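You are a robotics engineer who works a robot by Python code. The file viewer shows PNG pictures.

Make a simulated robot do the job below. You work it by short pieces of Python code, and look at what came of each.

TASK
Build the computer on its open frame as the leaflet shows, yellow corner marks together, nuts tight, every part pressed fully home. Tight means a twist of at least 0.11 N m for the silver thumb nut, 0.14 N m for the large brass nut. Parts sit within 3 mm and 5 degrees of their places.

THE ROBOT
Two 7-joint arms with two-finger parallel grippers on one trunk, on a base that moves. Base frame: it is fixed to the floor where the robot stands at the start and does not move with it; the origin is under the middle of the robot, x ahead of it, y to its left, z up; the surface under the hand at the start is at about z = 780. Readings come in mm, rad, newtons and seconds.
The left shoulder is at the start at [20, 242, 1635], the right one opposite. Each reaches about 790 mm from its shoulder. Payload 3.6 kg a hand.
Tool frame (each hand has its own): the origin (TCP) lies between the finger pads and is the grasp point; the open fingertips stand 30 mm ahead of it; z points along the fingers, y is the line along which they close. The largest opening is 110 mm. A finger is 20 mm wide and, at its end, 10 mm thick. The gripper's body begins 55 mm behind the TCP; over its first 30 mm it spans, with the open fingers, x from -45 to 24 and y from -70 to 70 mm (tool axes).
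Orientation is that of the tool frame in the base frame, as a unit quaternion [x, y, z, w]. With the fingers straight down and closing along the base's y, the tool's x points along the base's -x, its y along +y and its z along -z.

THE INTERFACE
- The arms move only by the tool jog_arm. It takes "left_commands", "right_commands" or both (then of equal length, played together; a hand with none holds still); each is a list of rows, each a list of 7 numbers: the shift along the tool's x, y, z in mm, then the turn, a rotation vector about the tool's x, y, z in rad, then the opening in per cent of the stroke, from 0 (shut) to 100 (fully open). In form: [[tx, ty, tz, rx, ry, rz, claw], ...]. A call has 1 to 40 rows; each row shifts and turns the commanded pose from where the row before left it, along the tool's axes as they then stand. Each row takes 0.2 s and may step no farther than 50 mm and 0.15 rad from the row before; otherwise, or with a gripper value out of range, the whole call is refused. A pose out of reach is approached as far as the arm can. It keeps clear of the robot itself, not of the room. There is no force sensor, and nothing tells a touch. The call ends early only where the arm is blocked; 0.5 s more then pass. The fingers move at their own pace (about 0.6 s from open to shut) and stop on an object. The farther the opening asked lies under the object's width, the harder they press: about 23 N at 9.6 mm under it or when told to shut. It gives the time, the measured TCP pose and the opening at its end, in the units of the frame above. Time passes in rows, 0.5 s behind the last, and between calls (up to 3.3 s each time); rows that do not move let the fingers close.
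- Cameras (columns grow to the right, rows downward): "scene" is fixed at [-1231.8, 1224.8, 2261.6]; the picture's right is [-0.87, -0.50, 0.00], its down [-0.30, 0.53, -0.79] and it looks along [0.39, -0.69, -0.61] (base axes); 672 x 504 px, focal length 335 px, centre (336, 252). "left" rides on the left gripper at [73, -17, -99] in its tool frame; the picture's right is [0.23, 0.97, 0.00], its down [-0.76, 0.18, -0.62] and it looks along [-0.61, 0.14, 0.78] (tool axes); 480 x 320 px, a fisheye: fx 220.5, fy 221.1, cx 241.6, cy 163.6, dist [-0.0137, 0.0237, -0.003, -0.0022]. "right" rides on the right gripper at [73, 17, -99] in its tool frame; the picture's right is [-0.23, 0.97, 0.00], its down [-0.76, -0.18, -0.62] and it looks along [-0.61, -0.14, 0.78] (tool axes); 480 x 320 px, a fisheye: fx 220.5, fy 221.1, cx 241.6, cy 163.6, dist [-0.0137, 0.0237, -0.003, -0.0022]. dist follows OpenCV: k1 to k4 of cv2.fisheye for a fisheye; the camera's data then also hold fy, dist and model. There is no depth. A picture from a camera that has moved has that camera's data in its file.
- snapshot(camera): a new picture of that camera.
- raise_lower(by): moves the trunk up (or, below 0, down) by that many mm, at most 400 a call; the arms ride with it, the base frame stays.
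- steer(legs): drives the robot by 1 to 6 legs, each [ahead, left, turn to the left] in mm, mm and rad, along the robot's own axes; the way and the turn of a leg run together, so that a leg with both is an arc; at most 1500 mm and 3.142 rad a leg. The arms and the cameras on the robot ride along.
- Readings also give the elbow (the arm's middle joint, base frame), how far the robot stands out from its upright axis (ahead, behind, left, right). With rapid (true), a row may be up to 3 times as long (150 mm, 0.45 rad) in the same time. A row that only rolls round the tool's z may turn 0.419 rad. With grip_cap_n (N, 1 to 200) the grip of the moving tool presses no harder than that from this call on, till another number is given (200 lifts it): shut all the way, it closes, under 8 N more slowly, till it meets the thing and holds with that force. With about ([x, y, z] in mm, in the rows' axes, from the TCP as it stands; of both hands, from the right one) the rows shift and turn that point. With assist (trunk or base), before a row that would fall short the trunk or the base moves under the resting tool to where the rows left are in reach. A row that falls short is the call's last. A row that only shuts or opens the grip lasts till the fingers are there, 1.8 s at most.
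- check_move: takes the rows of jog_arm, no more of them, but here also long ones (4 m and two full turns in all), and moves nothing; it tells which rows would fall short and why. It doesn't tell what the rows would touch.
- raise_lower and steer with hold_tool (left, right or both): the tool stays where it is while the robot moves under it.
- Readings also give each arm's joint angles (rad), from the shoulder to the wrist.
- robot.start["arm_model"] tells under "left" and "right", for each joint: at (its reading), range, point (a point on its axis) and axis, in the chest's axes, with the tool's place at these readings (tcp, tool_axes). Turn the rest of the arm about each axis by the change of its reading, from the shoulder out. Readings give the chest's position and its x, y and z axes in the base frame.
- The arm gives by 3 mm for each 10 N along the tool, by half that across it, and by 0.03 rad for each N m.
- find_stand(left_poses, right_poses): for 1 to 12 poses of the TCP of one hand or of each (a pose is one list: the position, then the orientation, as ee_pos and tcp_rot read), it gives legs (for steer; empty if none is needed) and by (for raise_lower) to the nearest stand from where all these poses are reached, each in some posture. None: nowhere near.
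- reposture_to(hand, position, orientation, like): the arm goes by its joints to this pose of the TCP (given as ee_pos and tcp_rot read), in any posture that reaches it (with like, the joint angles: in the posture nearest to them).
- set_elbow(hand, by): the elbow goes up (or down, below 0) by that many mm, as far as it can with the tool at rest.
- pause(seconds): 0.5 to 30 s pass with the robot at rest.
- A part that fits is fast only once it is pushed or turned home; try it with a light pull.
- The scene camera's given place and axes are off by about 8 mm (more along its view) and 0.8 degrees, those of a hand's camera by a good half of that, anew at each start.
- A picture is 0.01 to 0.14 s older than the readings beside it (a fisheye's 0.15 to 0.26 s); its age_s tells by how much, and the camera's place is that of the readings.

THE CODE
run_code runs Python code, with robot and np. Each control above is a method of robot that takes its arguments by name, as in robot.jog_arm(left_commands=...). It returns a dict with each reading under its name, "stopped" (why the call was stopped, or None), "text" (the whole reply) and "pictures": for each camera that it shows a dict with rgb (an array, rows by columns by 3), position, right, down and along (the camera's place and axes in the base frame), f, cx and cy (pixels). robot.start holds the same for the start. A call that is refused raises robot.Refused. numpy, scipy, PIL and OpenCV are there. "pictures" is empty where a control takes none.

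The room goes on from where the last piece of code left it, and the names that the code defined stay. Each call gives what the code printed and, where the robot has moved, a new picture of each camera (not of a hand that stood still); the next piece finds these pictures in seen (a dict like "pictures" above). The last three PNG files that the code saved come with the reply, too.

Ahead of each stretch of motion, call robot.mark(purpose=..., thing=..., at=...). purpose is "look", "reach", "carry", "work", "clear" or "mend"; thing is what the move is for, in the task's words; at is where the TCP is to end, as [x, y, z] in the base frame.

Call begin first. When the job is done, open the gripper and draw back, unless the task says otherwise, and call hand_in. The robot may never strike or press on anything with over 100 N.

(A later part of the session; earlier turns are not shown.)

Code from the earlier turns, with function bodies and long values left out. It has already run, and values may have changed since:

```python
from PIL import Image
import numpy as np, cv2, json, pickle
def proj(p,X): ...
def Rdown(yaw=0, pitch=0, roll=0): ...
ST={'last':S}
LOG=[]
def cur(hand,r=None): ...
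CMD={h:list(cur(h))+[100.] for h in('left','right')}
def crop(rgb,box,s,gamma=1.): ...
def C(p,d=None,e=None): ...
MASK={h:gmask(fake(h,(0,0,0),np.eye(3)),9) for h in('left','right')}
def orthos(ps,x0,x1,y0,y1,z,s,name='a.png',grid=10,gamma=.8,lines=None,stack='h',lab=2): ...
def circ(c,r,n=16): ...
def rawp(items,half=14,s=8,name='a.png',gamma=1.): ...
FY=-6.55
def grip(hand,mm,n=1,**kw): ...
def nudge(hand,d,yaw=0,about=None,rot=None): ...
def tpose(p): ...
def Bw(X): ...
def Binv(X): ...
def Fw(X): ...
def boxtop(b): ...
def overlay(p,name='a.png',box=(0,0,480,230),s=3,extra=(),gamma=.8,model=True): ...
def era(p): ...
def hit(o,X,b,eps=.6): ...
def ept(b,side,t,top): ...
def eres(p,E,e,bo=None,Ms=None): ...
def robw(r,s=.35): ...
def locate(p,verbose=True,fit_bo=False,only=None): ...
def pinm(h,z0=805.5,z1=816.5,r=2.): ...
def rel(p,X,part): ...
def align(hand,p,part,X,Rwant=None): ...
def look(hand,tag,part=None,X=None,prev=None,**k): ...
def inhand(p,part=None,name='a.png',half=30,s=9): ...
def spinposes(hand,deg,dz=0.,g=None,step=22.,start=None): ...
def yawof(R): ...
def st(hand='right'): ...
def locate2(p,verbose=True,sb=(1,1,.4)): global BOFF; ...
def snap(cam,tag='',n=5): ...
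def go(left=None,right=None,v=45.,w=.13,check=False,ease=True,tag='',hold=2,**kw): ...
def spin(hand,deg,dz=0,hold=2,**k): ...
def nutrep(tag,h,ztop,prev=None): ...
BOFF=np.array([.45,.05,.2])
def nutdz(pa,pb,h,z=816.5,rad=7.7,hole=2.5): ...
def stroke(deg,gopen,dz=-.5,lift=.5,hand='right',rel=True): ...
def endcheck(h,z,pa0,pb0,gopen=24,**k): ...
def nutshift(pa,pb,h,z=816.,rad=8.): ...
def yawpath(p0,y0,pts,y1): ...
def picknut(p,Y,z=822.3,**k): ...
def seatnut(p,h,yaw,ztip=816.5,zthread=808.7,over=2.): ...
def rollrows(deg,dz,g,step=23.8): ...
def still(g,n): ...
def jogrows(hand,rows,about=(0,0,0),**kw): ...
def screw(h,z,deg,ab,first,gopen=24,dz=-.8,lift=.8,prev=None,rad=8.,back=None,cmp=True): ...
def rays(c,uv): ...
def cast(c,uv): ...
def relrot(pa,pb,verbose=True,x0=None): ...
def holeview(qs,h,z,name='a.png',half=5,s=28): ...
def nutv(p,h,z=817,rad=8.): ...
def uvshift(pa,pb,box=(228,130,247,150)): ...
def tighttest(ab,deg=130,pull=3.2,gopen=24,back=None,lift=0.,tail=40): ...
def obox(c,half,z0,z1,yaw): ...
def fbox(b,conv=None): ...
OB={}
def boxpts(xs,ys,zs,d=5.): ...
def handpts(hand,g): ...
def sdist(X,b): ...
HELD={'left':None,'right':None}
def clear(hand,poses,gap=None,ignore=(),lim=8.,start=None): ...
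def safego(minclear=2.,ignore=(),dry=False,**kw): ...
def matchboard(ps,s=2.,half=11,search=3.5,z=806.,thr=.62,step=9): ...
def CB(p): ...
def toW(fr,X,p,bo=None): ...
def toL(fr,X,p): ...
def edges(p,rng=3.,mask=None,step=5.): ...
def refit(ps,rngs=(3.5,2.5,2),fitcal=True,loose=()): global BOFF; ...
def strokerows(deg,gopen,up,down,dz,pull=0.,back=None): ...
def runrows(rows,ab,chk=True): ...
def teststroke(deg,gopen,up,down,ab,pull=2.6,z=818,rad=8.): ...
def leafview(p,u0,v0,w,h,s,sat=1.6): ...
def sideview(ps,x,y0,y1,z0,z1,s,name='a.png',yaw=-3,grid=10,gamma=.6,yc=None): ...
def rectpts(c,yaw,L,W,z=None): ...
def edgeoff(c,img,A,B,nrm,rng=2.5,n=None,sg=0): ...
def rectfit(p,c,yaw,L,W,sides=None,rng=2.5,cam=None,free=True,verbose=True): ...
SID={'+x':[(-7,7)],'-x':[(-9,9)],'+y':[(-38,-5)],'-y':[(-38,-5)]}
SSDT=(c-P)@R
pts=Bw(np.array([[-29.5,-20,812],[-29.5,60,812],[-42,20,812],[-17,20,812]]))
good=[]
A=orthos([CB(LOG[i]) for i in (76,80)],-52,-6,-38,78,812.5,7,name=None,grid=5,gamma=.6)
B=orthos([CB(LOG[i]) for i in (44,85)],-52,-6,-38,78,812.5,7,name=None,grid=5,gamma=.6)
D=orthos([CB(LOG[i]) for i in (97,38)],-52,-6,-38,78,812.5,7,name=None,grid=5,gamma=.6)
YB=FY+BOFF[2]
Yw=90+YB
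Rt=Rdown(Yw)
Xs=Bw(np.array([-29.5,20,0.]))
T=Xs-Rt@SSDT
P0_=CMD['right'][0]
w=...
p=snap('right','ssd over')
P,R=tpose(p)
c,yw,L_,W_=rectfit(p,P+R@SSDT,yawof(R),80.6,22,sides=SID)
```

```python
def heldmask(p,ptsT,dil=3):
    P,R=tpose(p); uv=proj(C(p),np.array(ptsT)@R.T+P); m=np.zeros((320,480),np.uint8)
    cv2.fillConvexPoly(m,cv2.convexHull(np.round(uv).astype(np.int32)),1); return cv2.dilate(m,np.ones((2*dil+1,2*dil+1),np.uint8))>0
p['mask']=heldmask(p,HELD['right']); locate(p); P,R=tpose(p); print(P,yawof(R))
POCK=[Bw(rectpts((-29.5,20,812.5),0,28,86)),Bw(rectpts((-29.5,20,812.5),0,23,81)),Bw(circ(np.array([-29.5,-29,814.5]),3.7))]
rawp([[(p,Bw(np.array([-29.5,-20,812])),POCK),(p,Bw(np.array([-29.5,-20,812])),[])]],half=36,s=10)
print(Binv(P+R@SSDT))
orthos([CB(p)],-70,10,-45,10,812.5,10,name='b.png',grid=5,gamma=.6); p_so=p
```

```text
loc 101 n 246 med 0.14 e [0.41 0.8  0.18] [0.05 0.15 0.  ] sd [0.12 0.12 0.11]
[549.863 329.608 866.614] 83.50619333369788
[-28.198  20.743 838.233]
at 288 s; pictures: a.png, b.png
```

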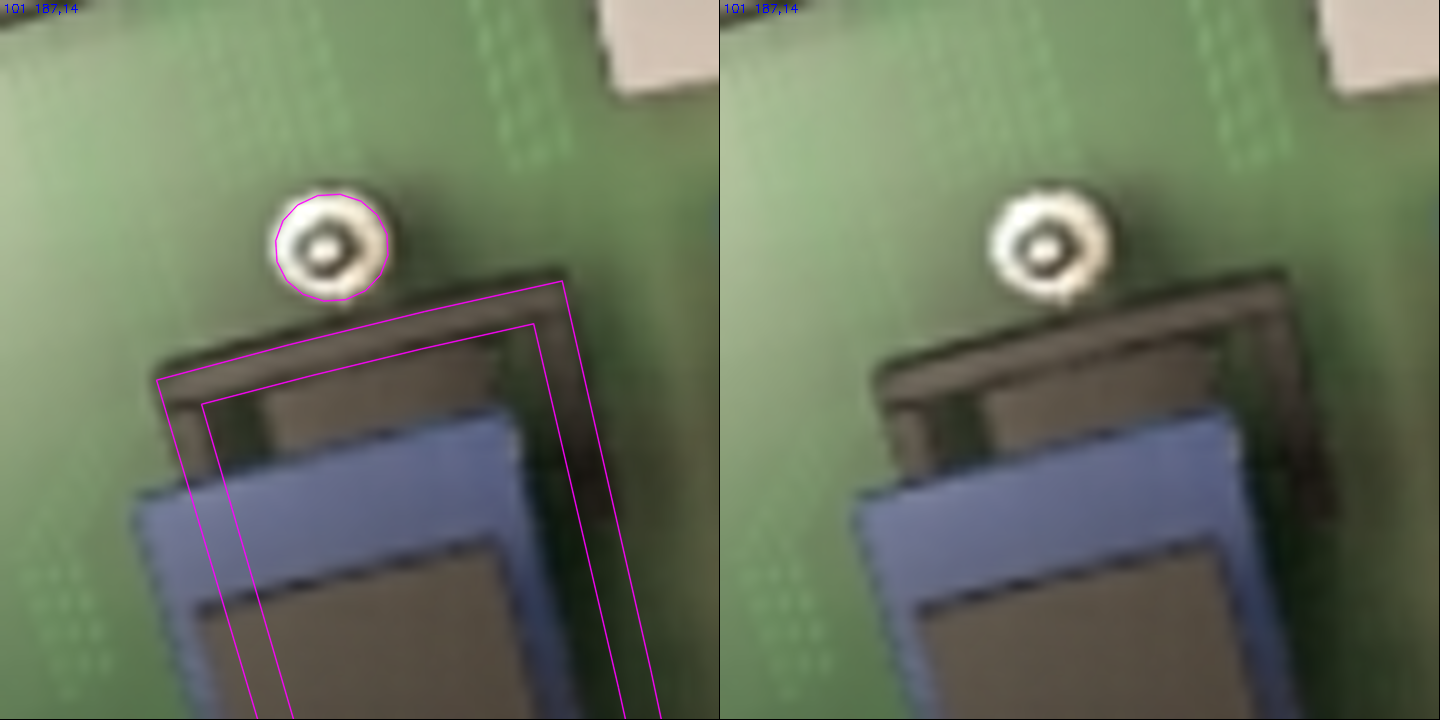

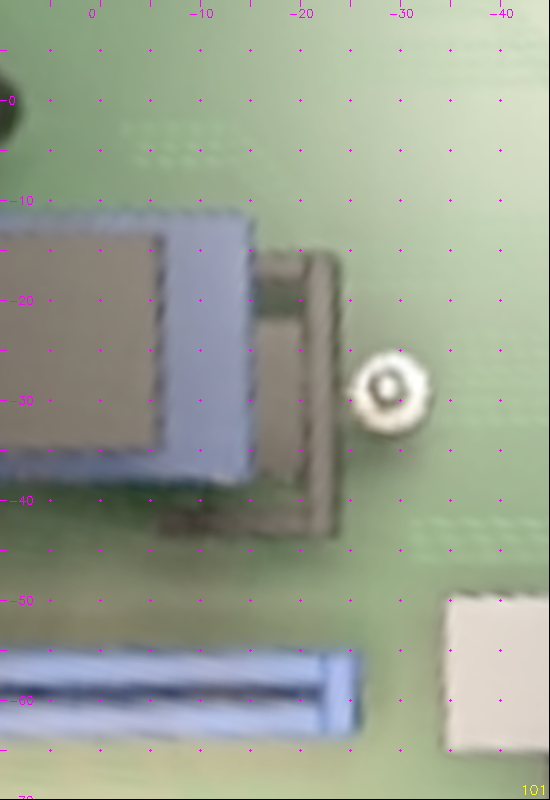

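```python
SSDB=np.array([10.5,0.0,30.2])
def Xp(z): return Bw(np.array([-29.5,19.9,z]))
a=align('right',p_so,SSDB,Xp(814.5),Rdown(Yw+.15))
go(right=[(a[0]+[0,0,12],a[1]),a],v=12); st()
p=look('right','ssd low',SSDB,Xp(814.5),p_so); P,R=tpose(p); print(yawof(R),Binv(P+R@SSDB))
c,yw,L_,W_=rectfit(p,P+R@SSDT,yawof(R),80.6,22,sides=SID); print((c-P)@R,yw-yawof(R))
rawp([[(p,Bw(np.array([-29.5,-5,812])),POCK),(p,Bw(np.array([-29.5,-5,812])),[])]],half=50,s=8); p_sl=p
```

```text
right [547.  326.8 844. ] yaw 83.5 c-m [-0.2  1.4  0.1] [-0.1  -0.15  0.24] gap 21.0 q7 1.021 bow -0.1525 None
loc 102 n 234 med 0.17 e [-0.31  0.26  0.73] [ 0.    0.1  -0.04] sd [0.09 0.09 0.1 ]
target - part [1.72 1.17 0.33] P [546.6 327.5 844.4] tilt [-0.14  0.11  0.  ]
83.46070946573539 [-31.073  18.541 814.171]
rect 102 [544.91 315.33 815.97] yaw 83.95 L 83.24 W 22.15 med 0.12 n 38
[12.38   0.308 28.394] 0.48789743133238517
at 289 s; pictures: scene, right, a.png
```

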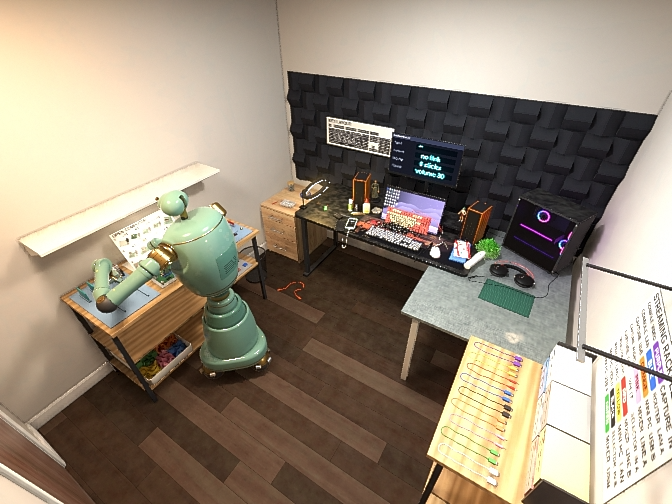

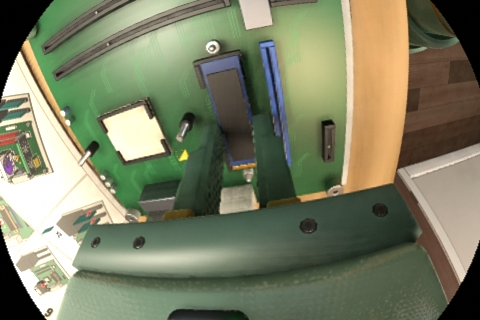

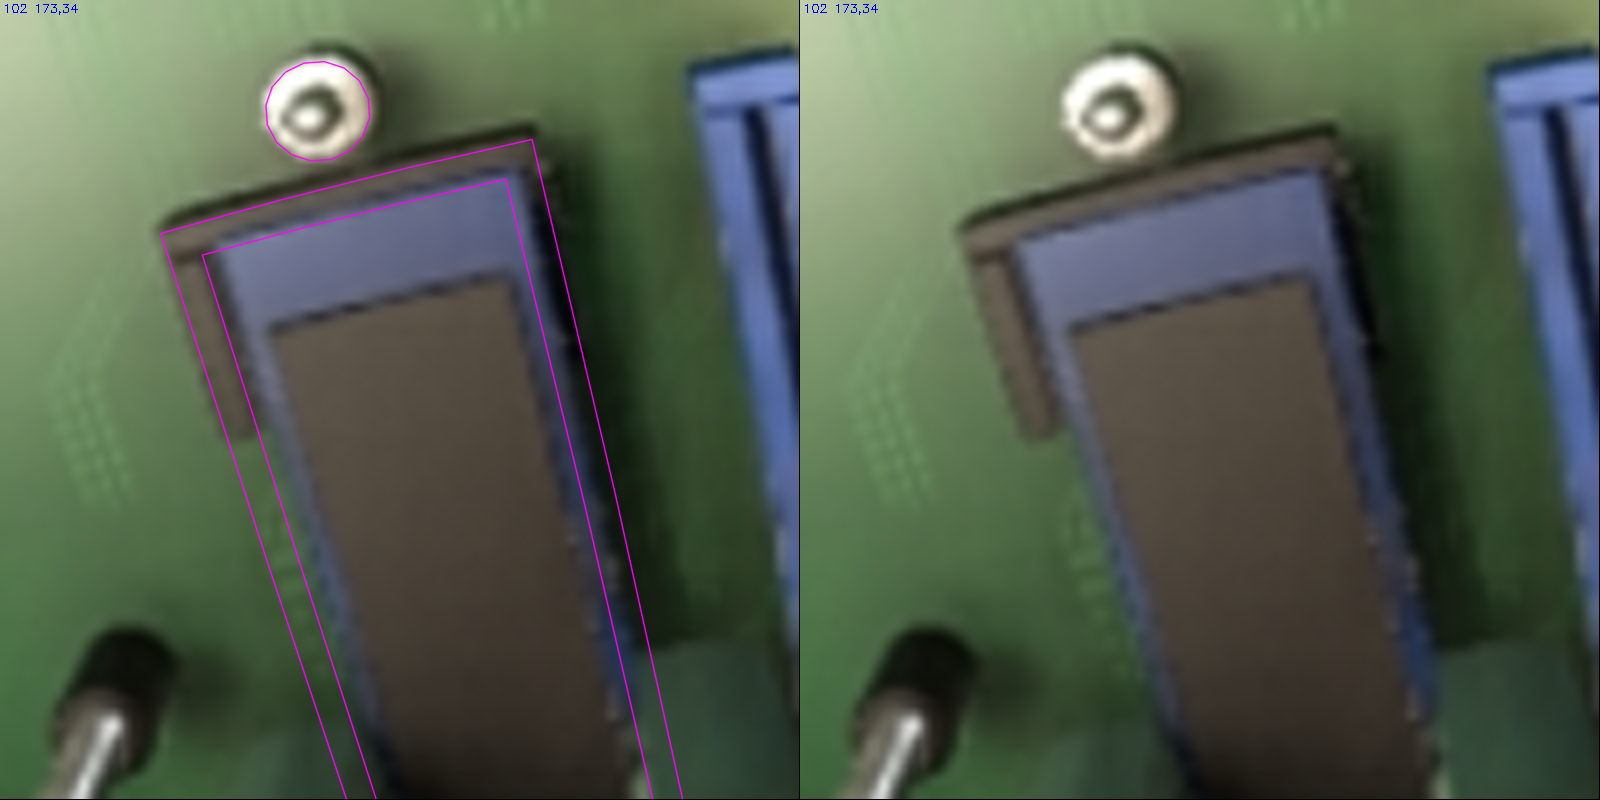

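```python
a=align('right',p_sl,SSDB,Xp(813.6))
go(right=[a],v=3); st()
p=look('right','ssd low2',SSDB,Xp(813.6),p_sl); P,R=tpose(p); print(yawof(R),Binv(P+R@SSDB))
rawp([[(p,Bw(np.array([-29.5,-5,812])),POCK),(p,Bw(np.array([-29.5,-5,812])),[])]],half=50,s=8); p_sl=p
```

```text
right [549.4 328.2 844.8] yaw 83.5 c-m [-0.9  1.1 -1.3] [-0.26 -0.14  0.24] gap 21.0 q7 1.011 bow -0.1524 None
loc 103 n 236 med 0.15 e [ 0.37  0.59 -0.65] [-0.06  0.06 -0.04] sd [0.09 0.08 0.1 ]
target - part [-0.81 -0.25 -0.51] P [549.1 328.9 844.3] tilt [-0.21  0.13  0.  ]
83.45481433872565 [-28.728  20.243 814.106]
at 289 s; pictures: scene, a.png
```

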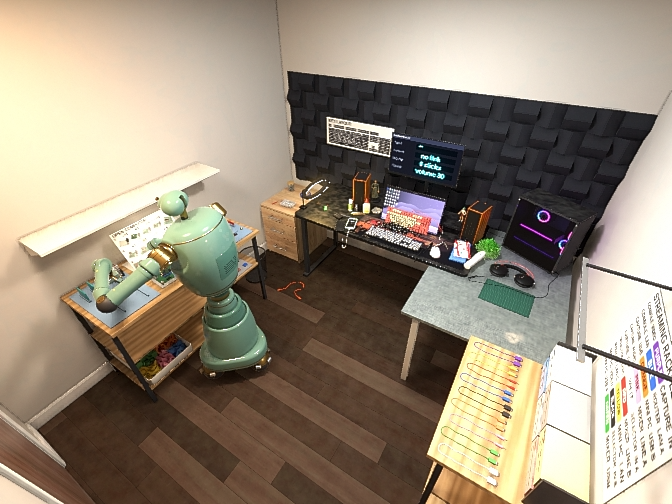

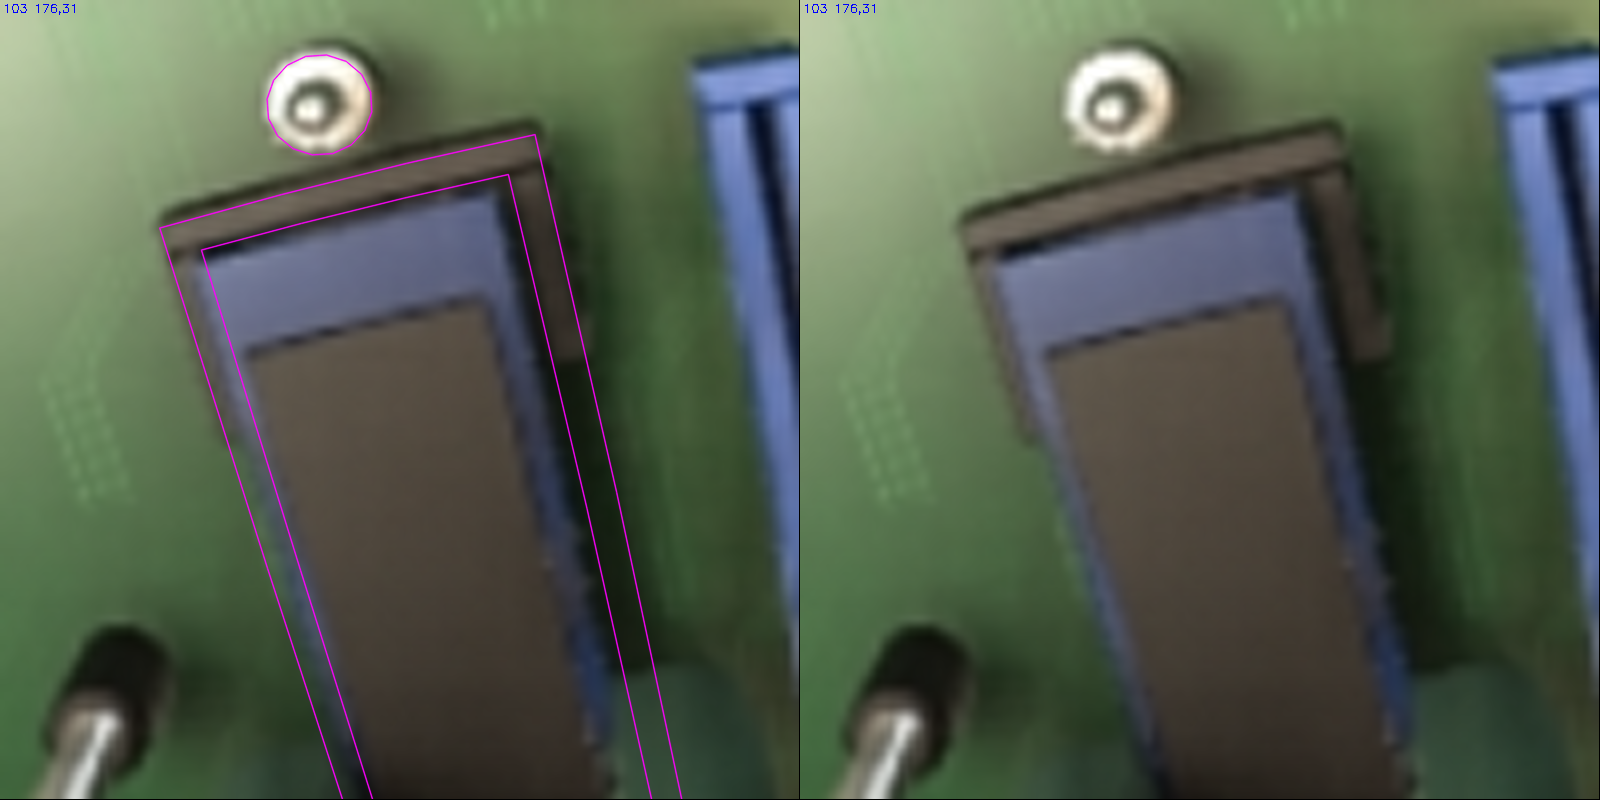

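```python
go(right=[nudge('right',[-.5,-.15,-1.]),nudge('right',[-.5,-.15,-4.6])],v=2,ease=False); st()
p=look('right','ssd in',SSDB,Xp(809.5),p_sl); P,R=tpose(p); print(yawof(R),Binv(P+R@SSDB))
def flick(ps,box,s=8,name='a.png',g=.7): Image.fromarray(np.hstack([crop(q['rgb'],box,s,g) for q in ps])).save(name)
flick([p_sl,p],(180,35,280,185),6); p_si=p
```

```text
right [548.5 329.  840.2] yaw 83.5 c-m [-0.5  0.2 -1.3] [-0.26 -0.14  0.24] gap 21.0 q7 0.995 bow -0.1523 None
loc 104 n 230 med 0.16 e [ 0.05  0.35 -0.33] [-0.04  0.1  -0.02] sd [0.08 0.08 0.1 ]
target - part [-0.33 -0.34 -0.86] P [548.6 329.  840.6] tilt [-0.16  0.17  0.  ]
83.49754680659741 [-29.21   20.276 810.359]
at 291 s; pictures: scene, right, a.png
```

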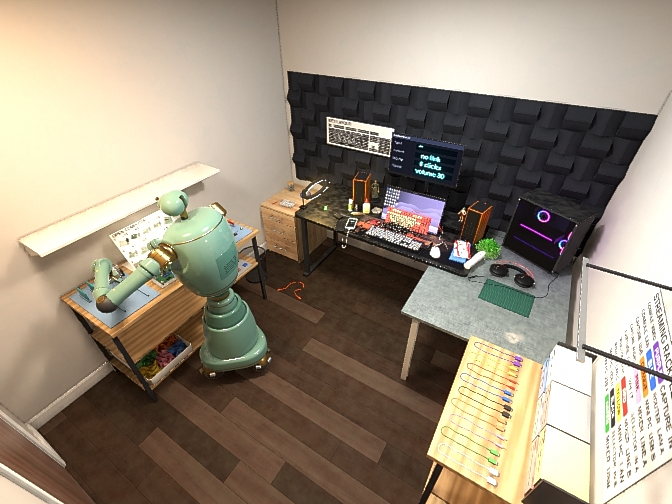

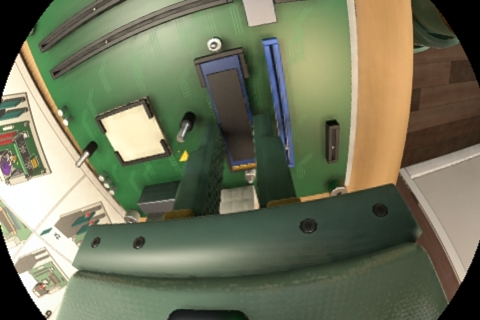

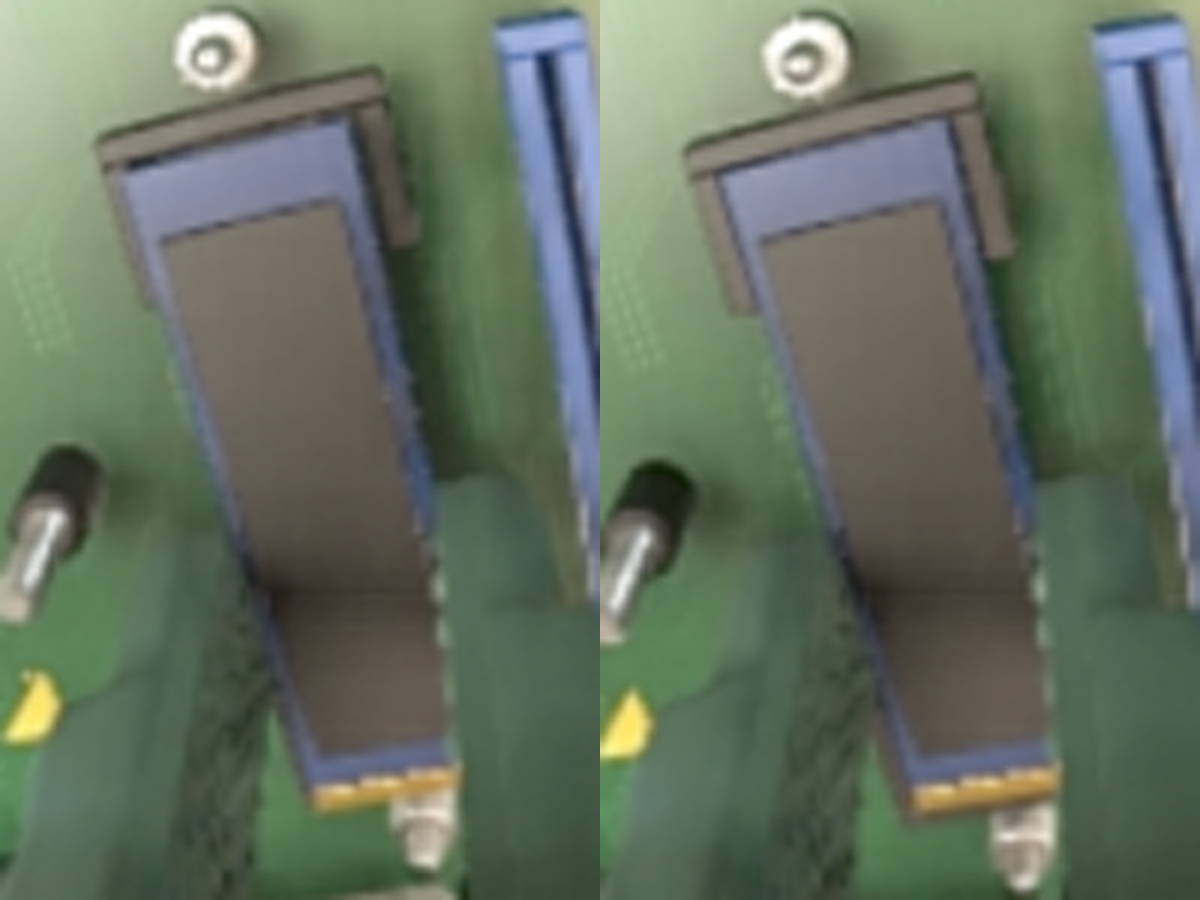

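```python
robot.mark(purpose='work',thing='SSD',at=[548.5,329.,839.])
go(right=[nudge('right',[0,0,-7])],v=2.5,ease=False); st()
p=look('right','ssd press',SSDB,Xp(809.5),p_si); P,R=tpose(p); print(yawof(R),Binv(P+R@SSDB))
flick([p_si,p],(180,35,280,185),6); p_sp=p
```

```text
right [549.3 328.3 837.9] yaw 83.5 c-m [-1.3  0.9 -6. ] [-0.09  0.01  0.24] gap 21.0 q7 0.986 bow -0.1514 None
loc 105 n 229 med 0.16 e [-0.79 -0.13 -0.34] [-0.06  0.12 -0.02] sd [0.08 0.08 0.1 ]
target - part [-0.19 -0.44  1.26] P [548.4 329.2 838.5] tilt [-0.1   0.19  0.  ]
83.49144430315441 [-29.361  20.362 808.241]
at 292 s; pictures: scene, a.png
```

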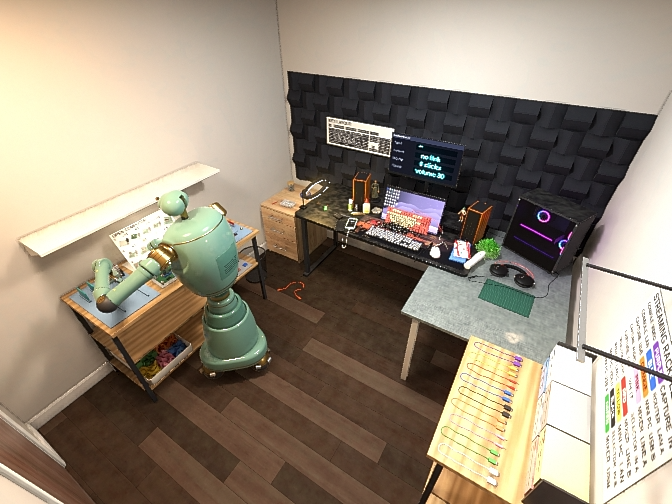

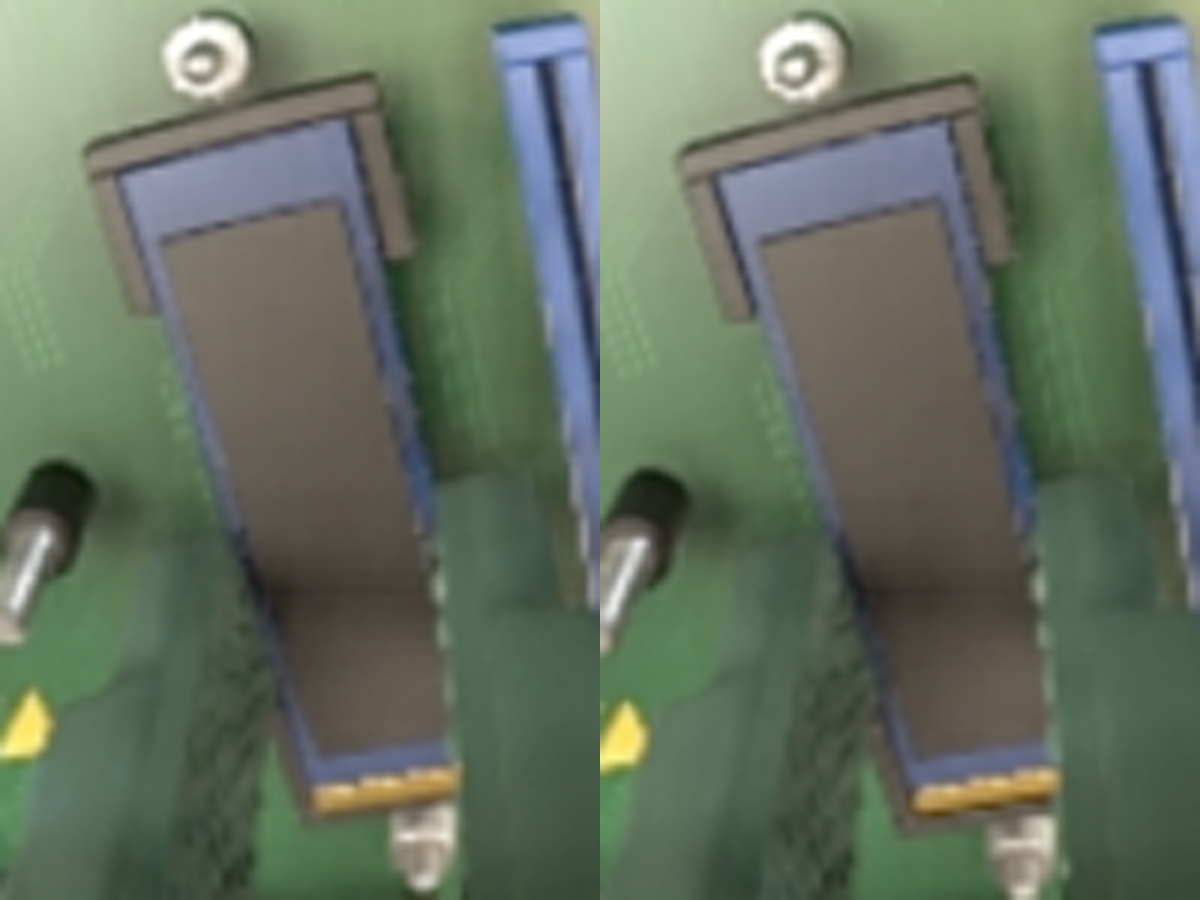

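```python
go(right=[nudge('right',[0,0,9.5])],v=3.5,ease=False); st()
p=look('right','ssd pull',SSDB,Xp(809.5),p_sp); P,R=tpose(p); print(yawof(R),Binv(P+R@SSDB))
flick([p_sp,p],(180,35,280,185),6); p_su=p
```

```text
right [550.6 329.  844.6] yaw 83.5 c-m [-2.6  0.2 -3.2] [-0.26 -0.14  0.24] gap 21.0 q7 1.004 bow -0.1525 None
loc 106 n 228 med 0.14 e [-0.61  0.03 -0.28] [-0.05  0.11 -0.04] sd [0.09 0.08 0.1 ]
target - part [-1.64 -1.27 -3.94] P [549.9 329.9 843.7] tilt [-0.19  0.18  0.  ]
83.46379072787178 [-28.013  21.347 813.437]
at 293 s; pictures: scene, right, a.png
```

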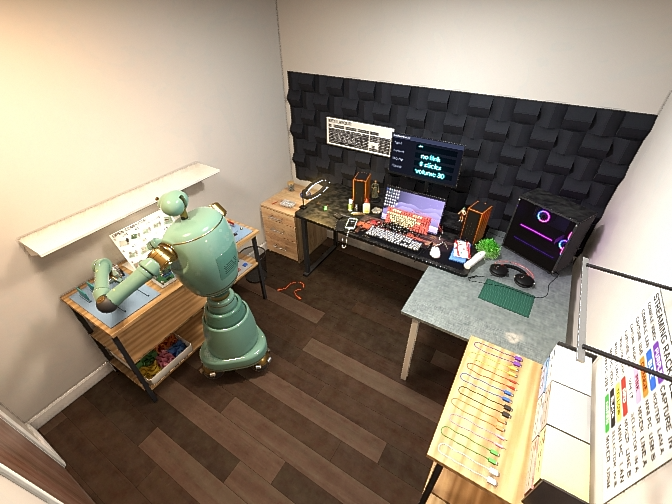

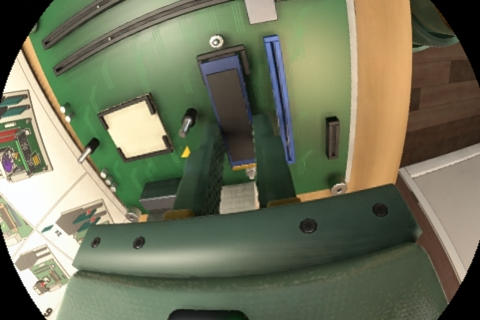

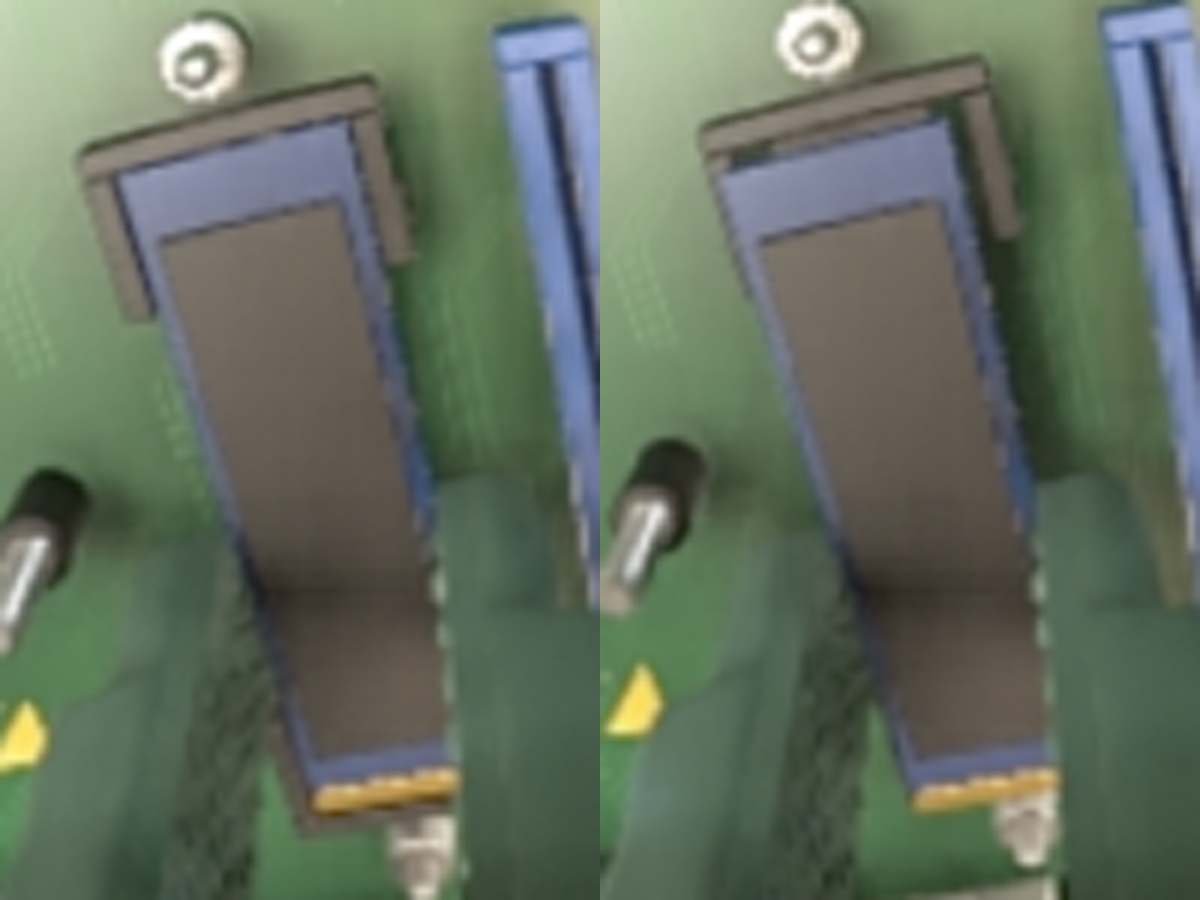

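```python
robot.mark(purpose='mend',thing='SSD',at=[548.5,329.,839.])
a=align('right',p_su,SSDB,Xp(814.0))
go(right=[(a[0]+[0.8,0.3,8],a[1]),(a[0]+[0.8,0.3,0],)],v=5,ease=False); st()
p=look('right','ssd low3',SSDB,Xp(814.),p_su); P,R=tpose(p); print(yawof(R),Binv(P+R@SSDB),CMD['right'][0]-P)
flick([p_sl,p],(180,35,280,185),6); p_sl=p
```

```text
right [550.  326.1 844.1] yaw 83.5 c-m [-2.9  2.1 -2.1] [-0.26 -0.14  0.24] gap 21.0 q7 1.002 bow -0.1524 None
loc 107 n 243 med 0.17 e [-0.33  0.88 -0.2 ] [-0.03  0.07 -0.07] sd [0.09 0.08 0.1 ]
target - part [-0.92  0.6   1.22] P [549.2 328.1 843. ] tilt [-0.18  0.16  0.  ]
83.49046854191278 [-28.516  19.41  812.784] [-2.047  0.131 -1.043]
at 294 s; pictures: scene, a.png
```

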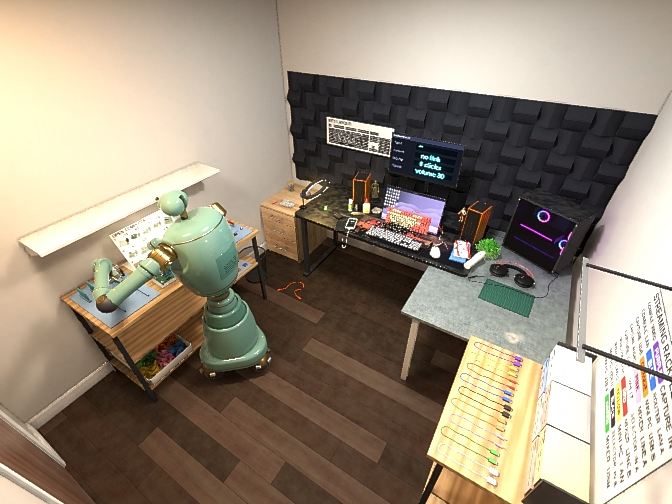

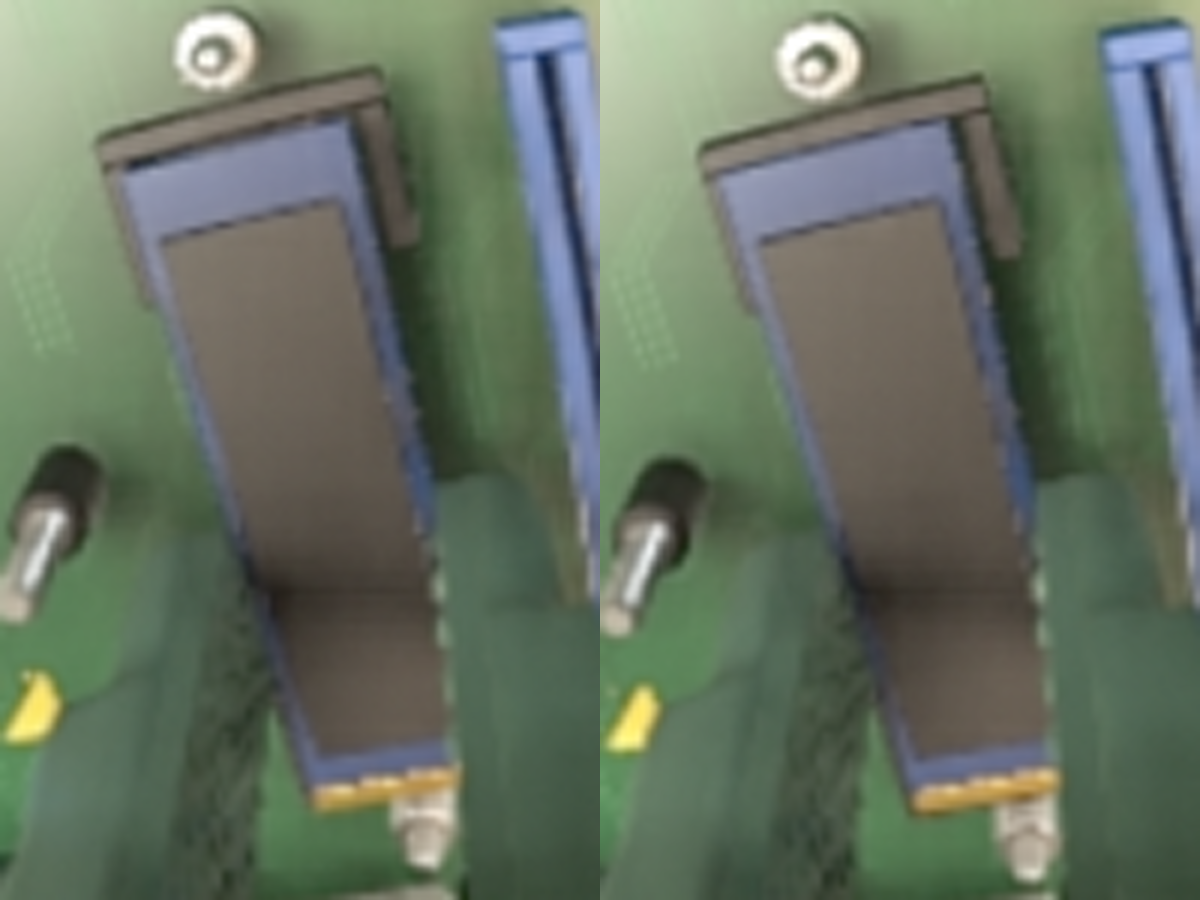

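```python
def stepz(hand,d,prev,part,X,tag='step',v=2.5,**k):
    go(**{hand:[nudge(hand,d)]},v=v,ease=False,hold=1,**k); p=snap(hand,tag); p['e']=prev['e'].copy(); p['mask']=prev.get('mask'); locate(p,verbose=False); P,R=tpose(p)
    print(p['id'],'part',Binv(P+R@part).round(2),'cmd-true',(CMD[hand][0]-P).round(1),'read z',cur(hand)[0][2],'bow',ST['last']['chest axes'][0][2],'gap',p['gap']); return p
p=stepz('right',[-.7,.45,0],p_sl,SSDB,None)
for k in range(3):
    p=stepz('right',[0,0,-1.5],p,SSDB,None)
flick([p_sp,p],(180,35,280,185),6)
```

```text
108 part [-29.05  19.68 812.66] cmd-true [-2.2  0.2 -0.9] read z 842.8 bow -0.1524 gap 21.0
109 part [-29.99  19.76 811.95] cmd-true [-1.3  0.  -1.7] read z 842.3 bow -0.1525 gap 21.0
110 part [-30.19  19.86 810.18] cmd-true [-1.1 -0.1 -1.4] read z 839.2 bow -0.1525 gap 21.0
111 part [-30.01  19.66 809.53] cmd-true [-1.3  0.1 -2.3] read z 838.7 bow -0.1526 gap 21.0
at 296 s; pictures: scene, a.png
```

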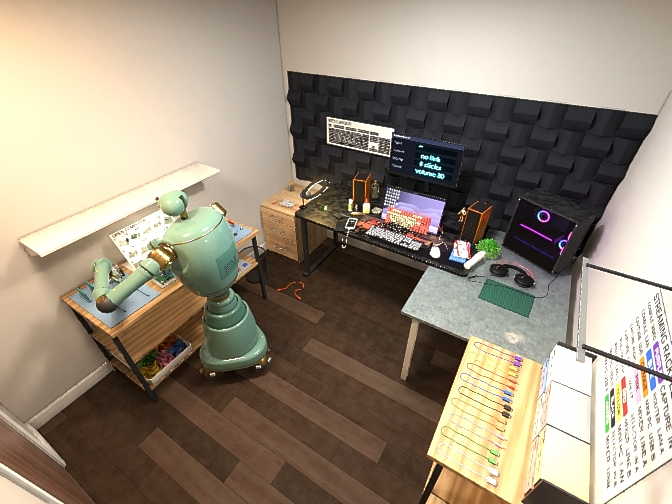

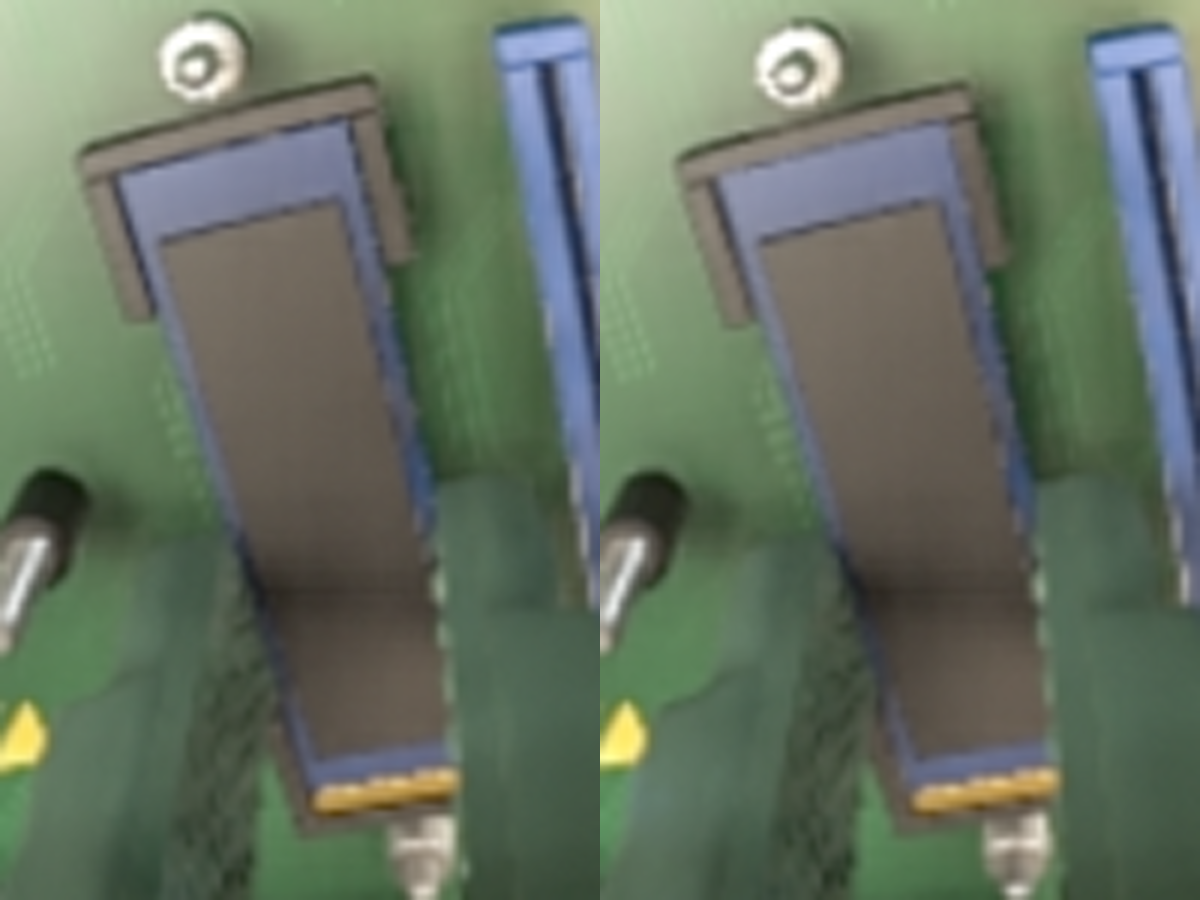

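```python
robot.mark(purpose='work',thing='SSD',at=[548.5,329.,838.])
p=stepz('right',[.5,.2,-1.5],p,SSDB,None); pa=p
p=stepz('right',[0,0,-2.5],p,SSDB,None)
p=stepz('right',[0,0,-2.5],p,SSDB,None)
p=stepz('right',[0,0,-2.5],p,SSDB,None)
flick([p_sp,pa,p],(180,35,280,185),6); p_sp2=p
```

```text
112 part [-29.64  19.94 808.99] cmd-true [-1.2  0.1 -3.2] read z 837.4 bow -0.1526 gap 21.0
113 part [-29.39  20.36 808.22] cmd-true [-1.5 -0.3 -5. ] read z 837.4 bow -0.1517 gap 21.0
114 part [-29.38  20.38 808.19] cmd-true [-1.5 -0.3 -7.4] read z 837.4 bow -0.1514 gap 21.0
115 part [-29.43  20.39 808.01] cmd-true [-1.4 -0.3 -9.8] read z 836.9 bow -0.1514 gap 21.0
at 298 s; pictures: scene, a.png
```

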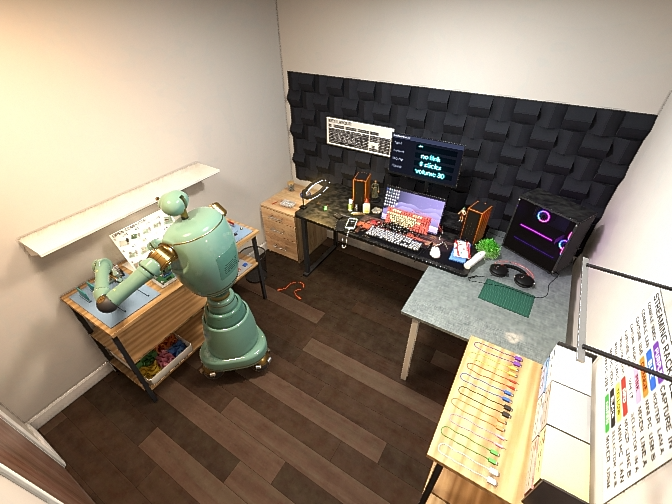

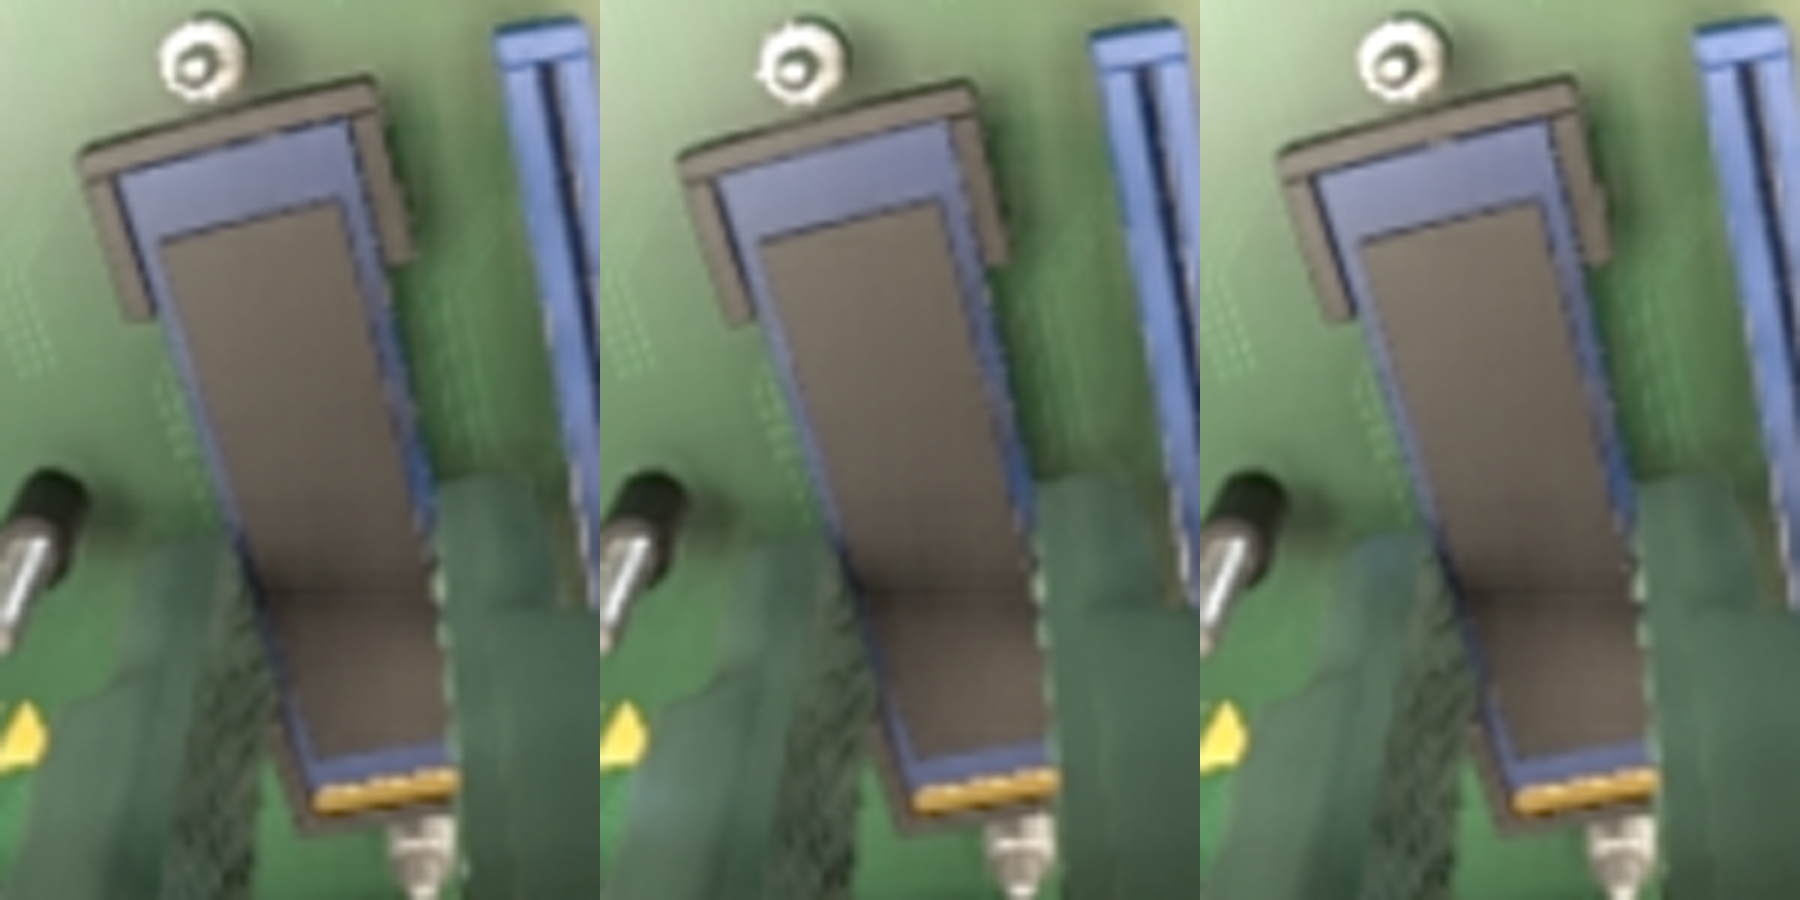

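```python
p=stepz('right',[0,0,6.5],p,SSDB,None,v=4); pa=p
grip('right',0,n=2,grip_cap_n=1.5)
p=stepz('right',[0,0,6],p,SSDB,None,v=2)
flick([p_sp2,pa,p],(180,35,280,185),6)
```

```text
116 part [-29.4   20.44 807.66] cmd-true [-1.4 -0.3 -2.9] read z 836.9 bow -0.1522 gap 21.0
117 part [-29.9   19.86 811.41] cmd-true [-1.1  0.1 -0.7] read z 841.6 bow -0.1527 gap 21.9
at 300 s; pictures: scene, right, a.png
```

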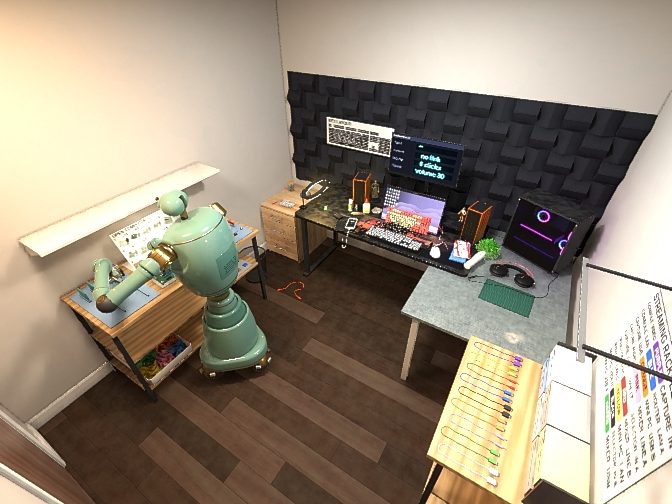

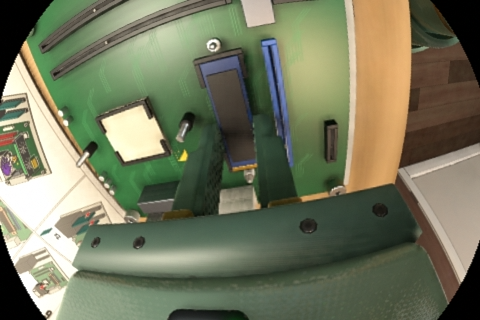

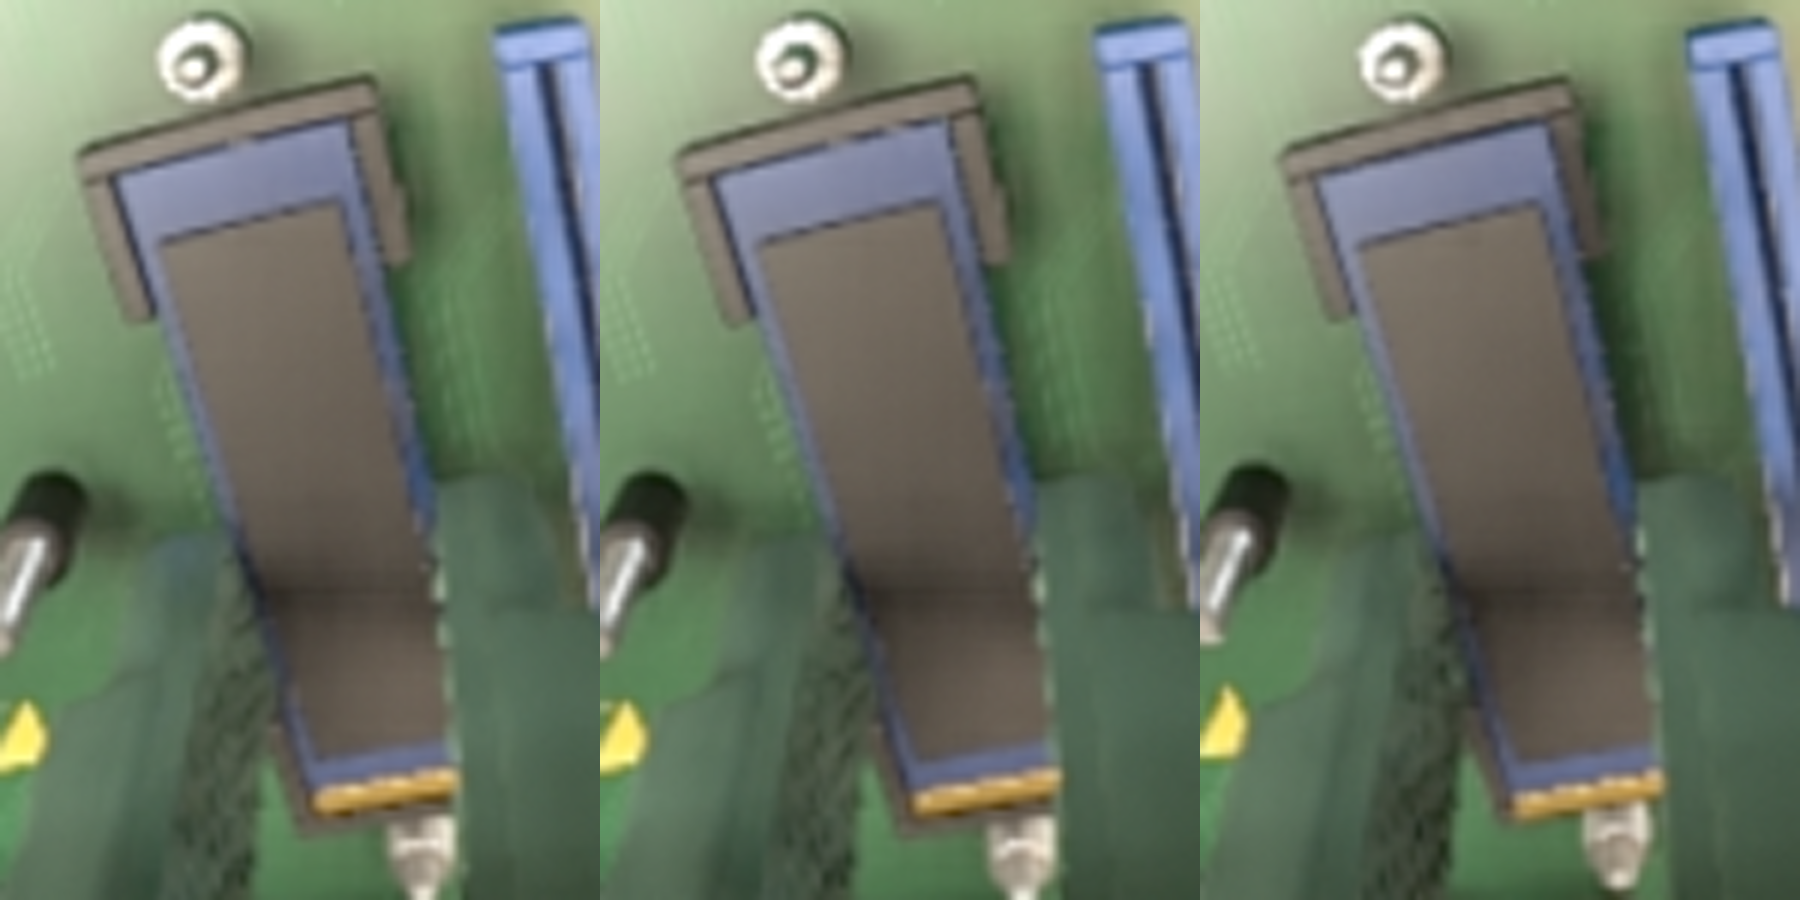

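```python
robot.mark(purpose='mend',thing='SSD',at=[548.5,329.,839.])
grip('right',0,n=2,grip_cap_n=200)
go(right=[nudge('right',[0,0,12]),nudge('right',[0,0,2.3])],v=6,ease=False); st()
p=look('right','ssd low4',SSDB,Xp(813.5),p); P,R=tpose(p); print(yawof(R),Binv(P+R@SSDB),CMD['right'][0]-P)
flick([p_sl,p],(180,35,280,185),6); p_sl2=p
```

```text
right [549.7 328.4 845.4] yaw 83.7 c-m [-2.8  0.5 -2.1] [-0.17 -0.06  0.08] gap 21.2 q7 1.011 bow -0.1531 None
loc 118 n 235 med 0.15 e [-0.21  0.13 -0.2 ] [-0.    0.1  -0.04] sd [0.09 0.09 0.1 ]
target - part [-0.5  -0.58 -1.24] P [548.7 329.2 845. ] tilt [-0.22  0.14  0.  ]
83.74505941787415 [-29.071  20.529 814.735] [-1.786 -0.379 -1.7  ]
at 302 s; pictures: scene, a.png
```

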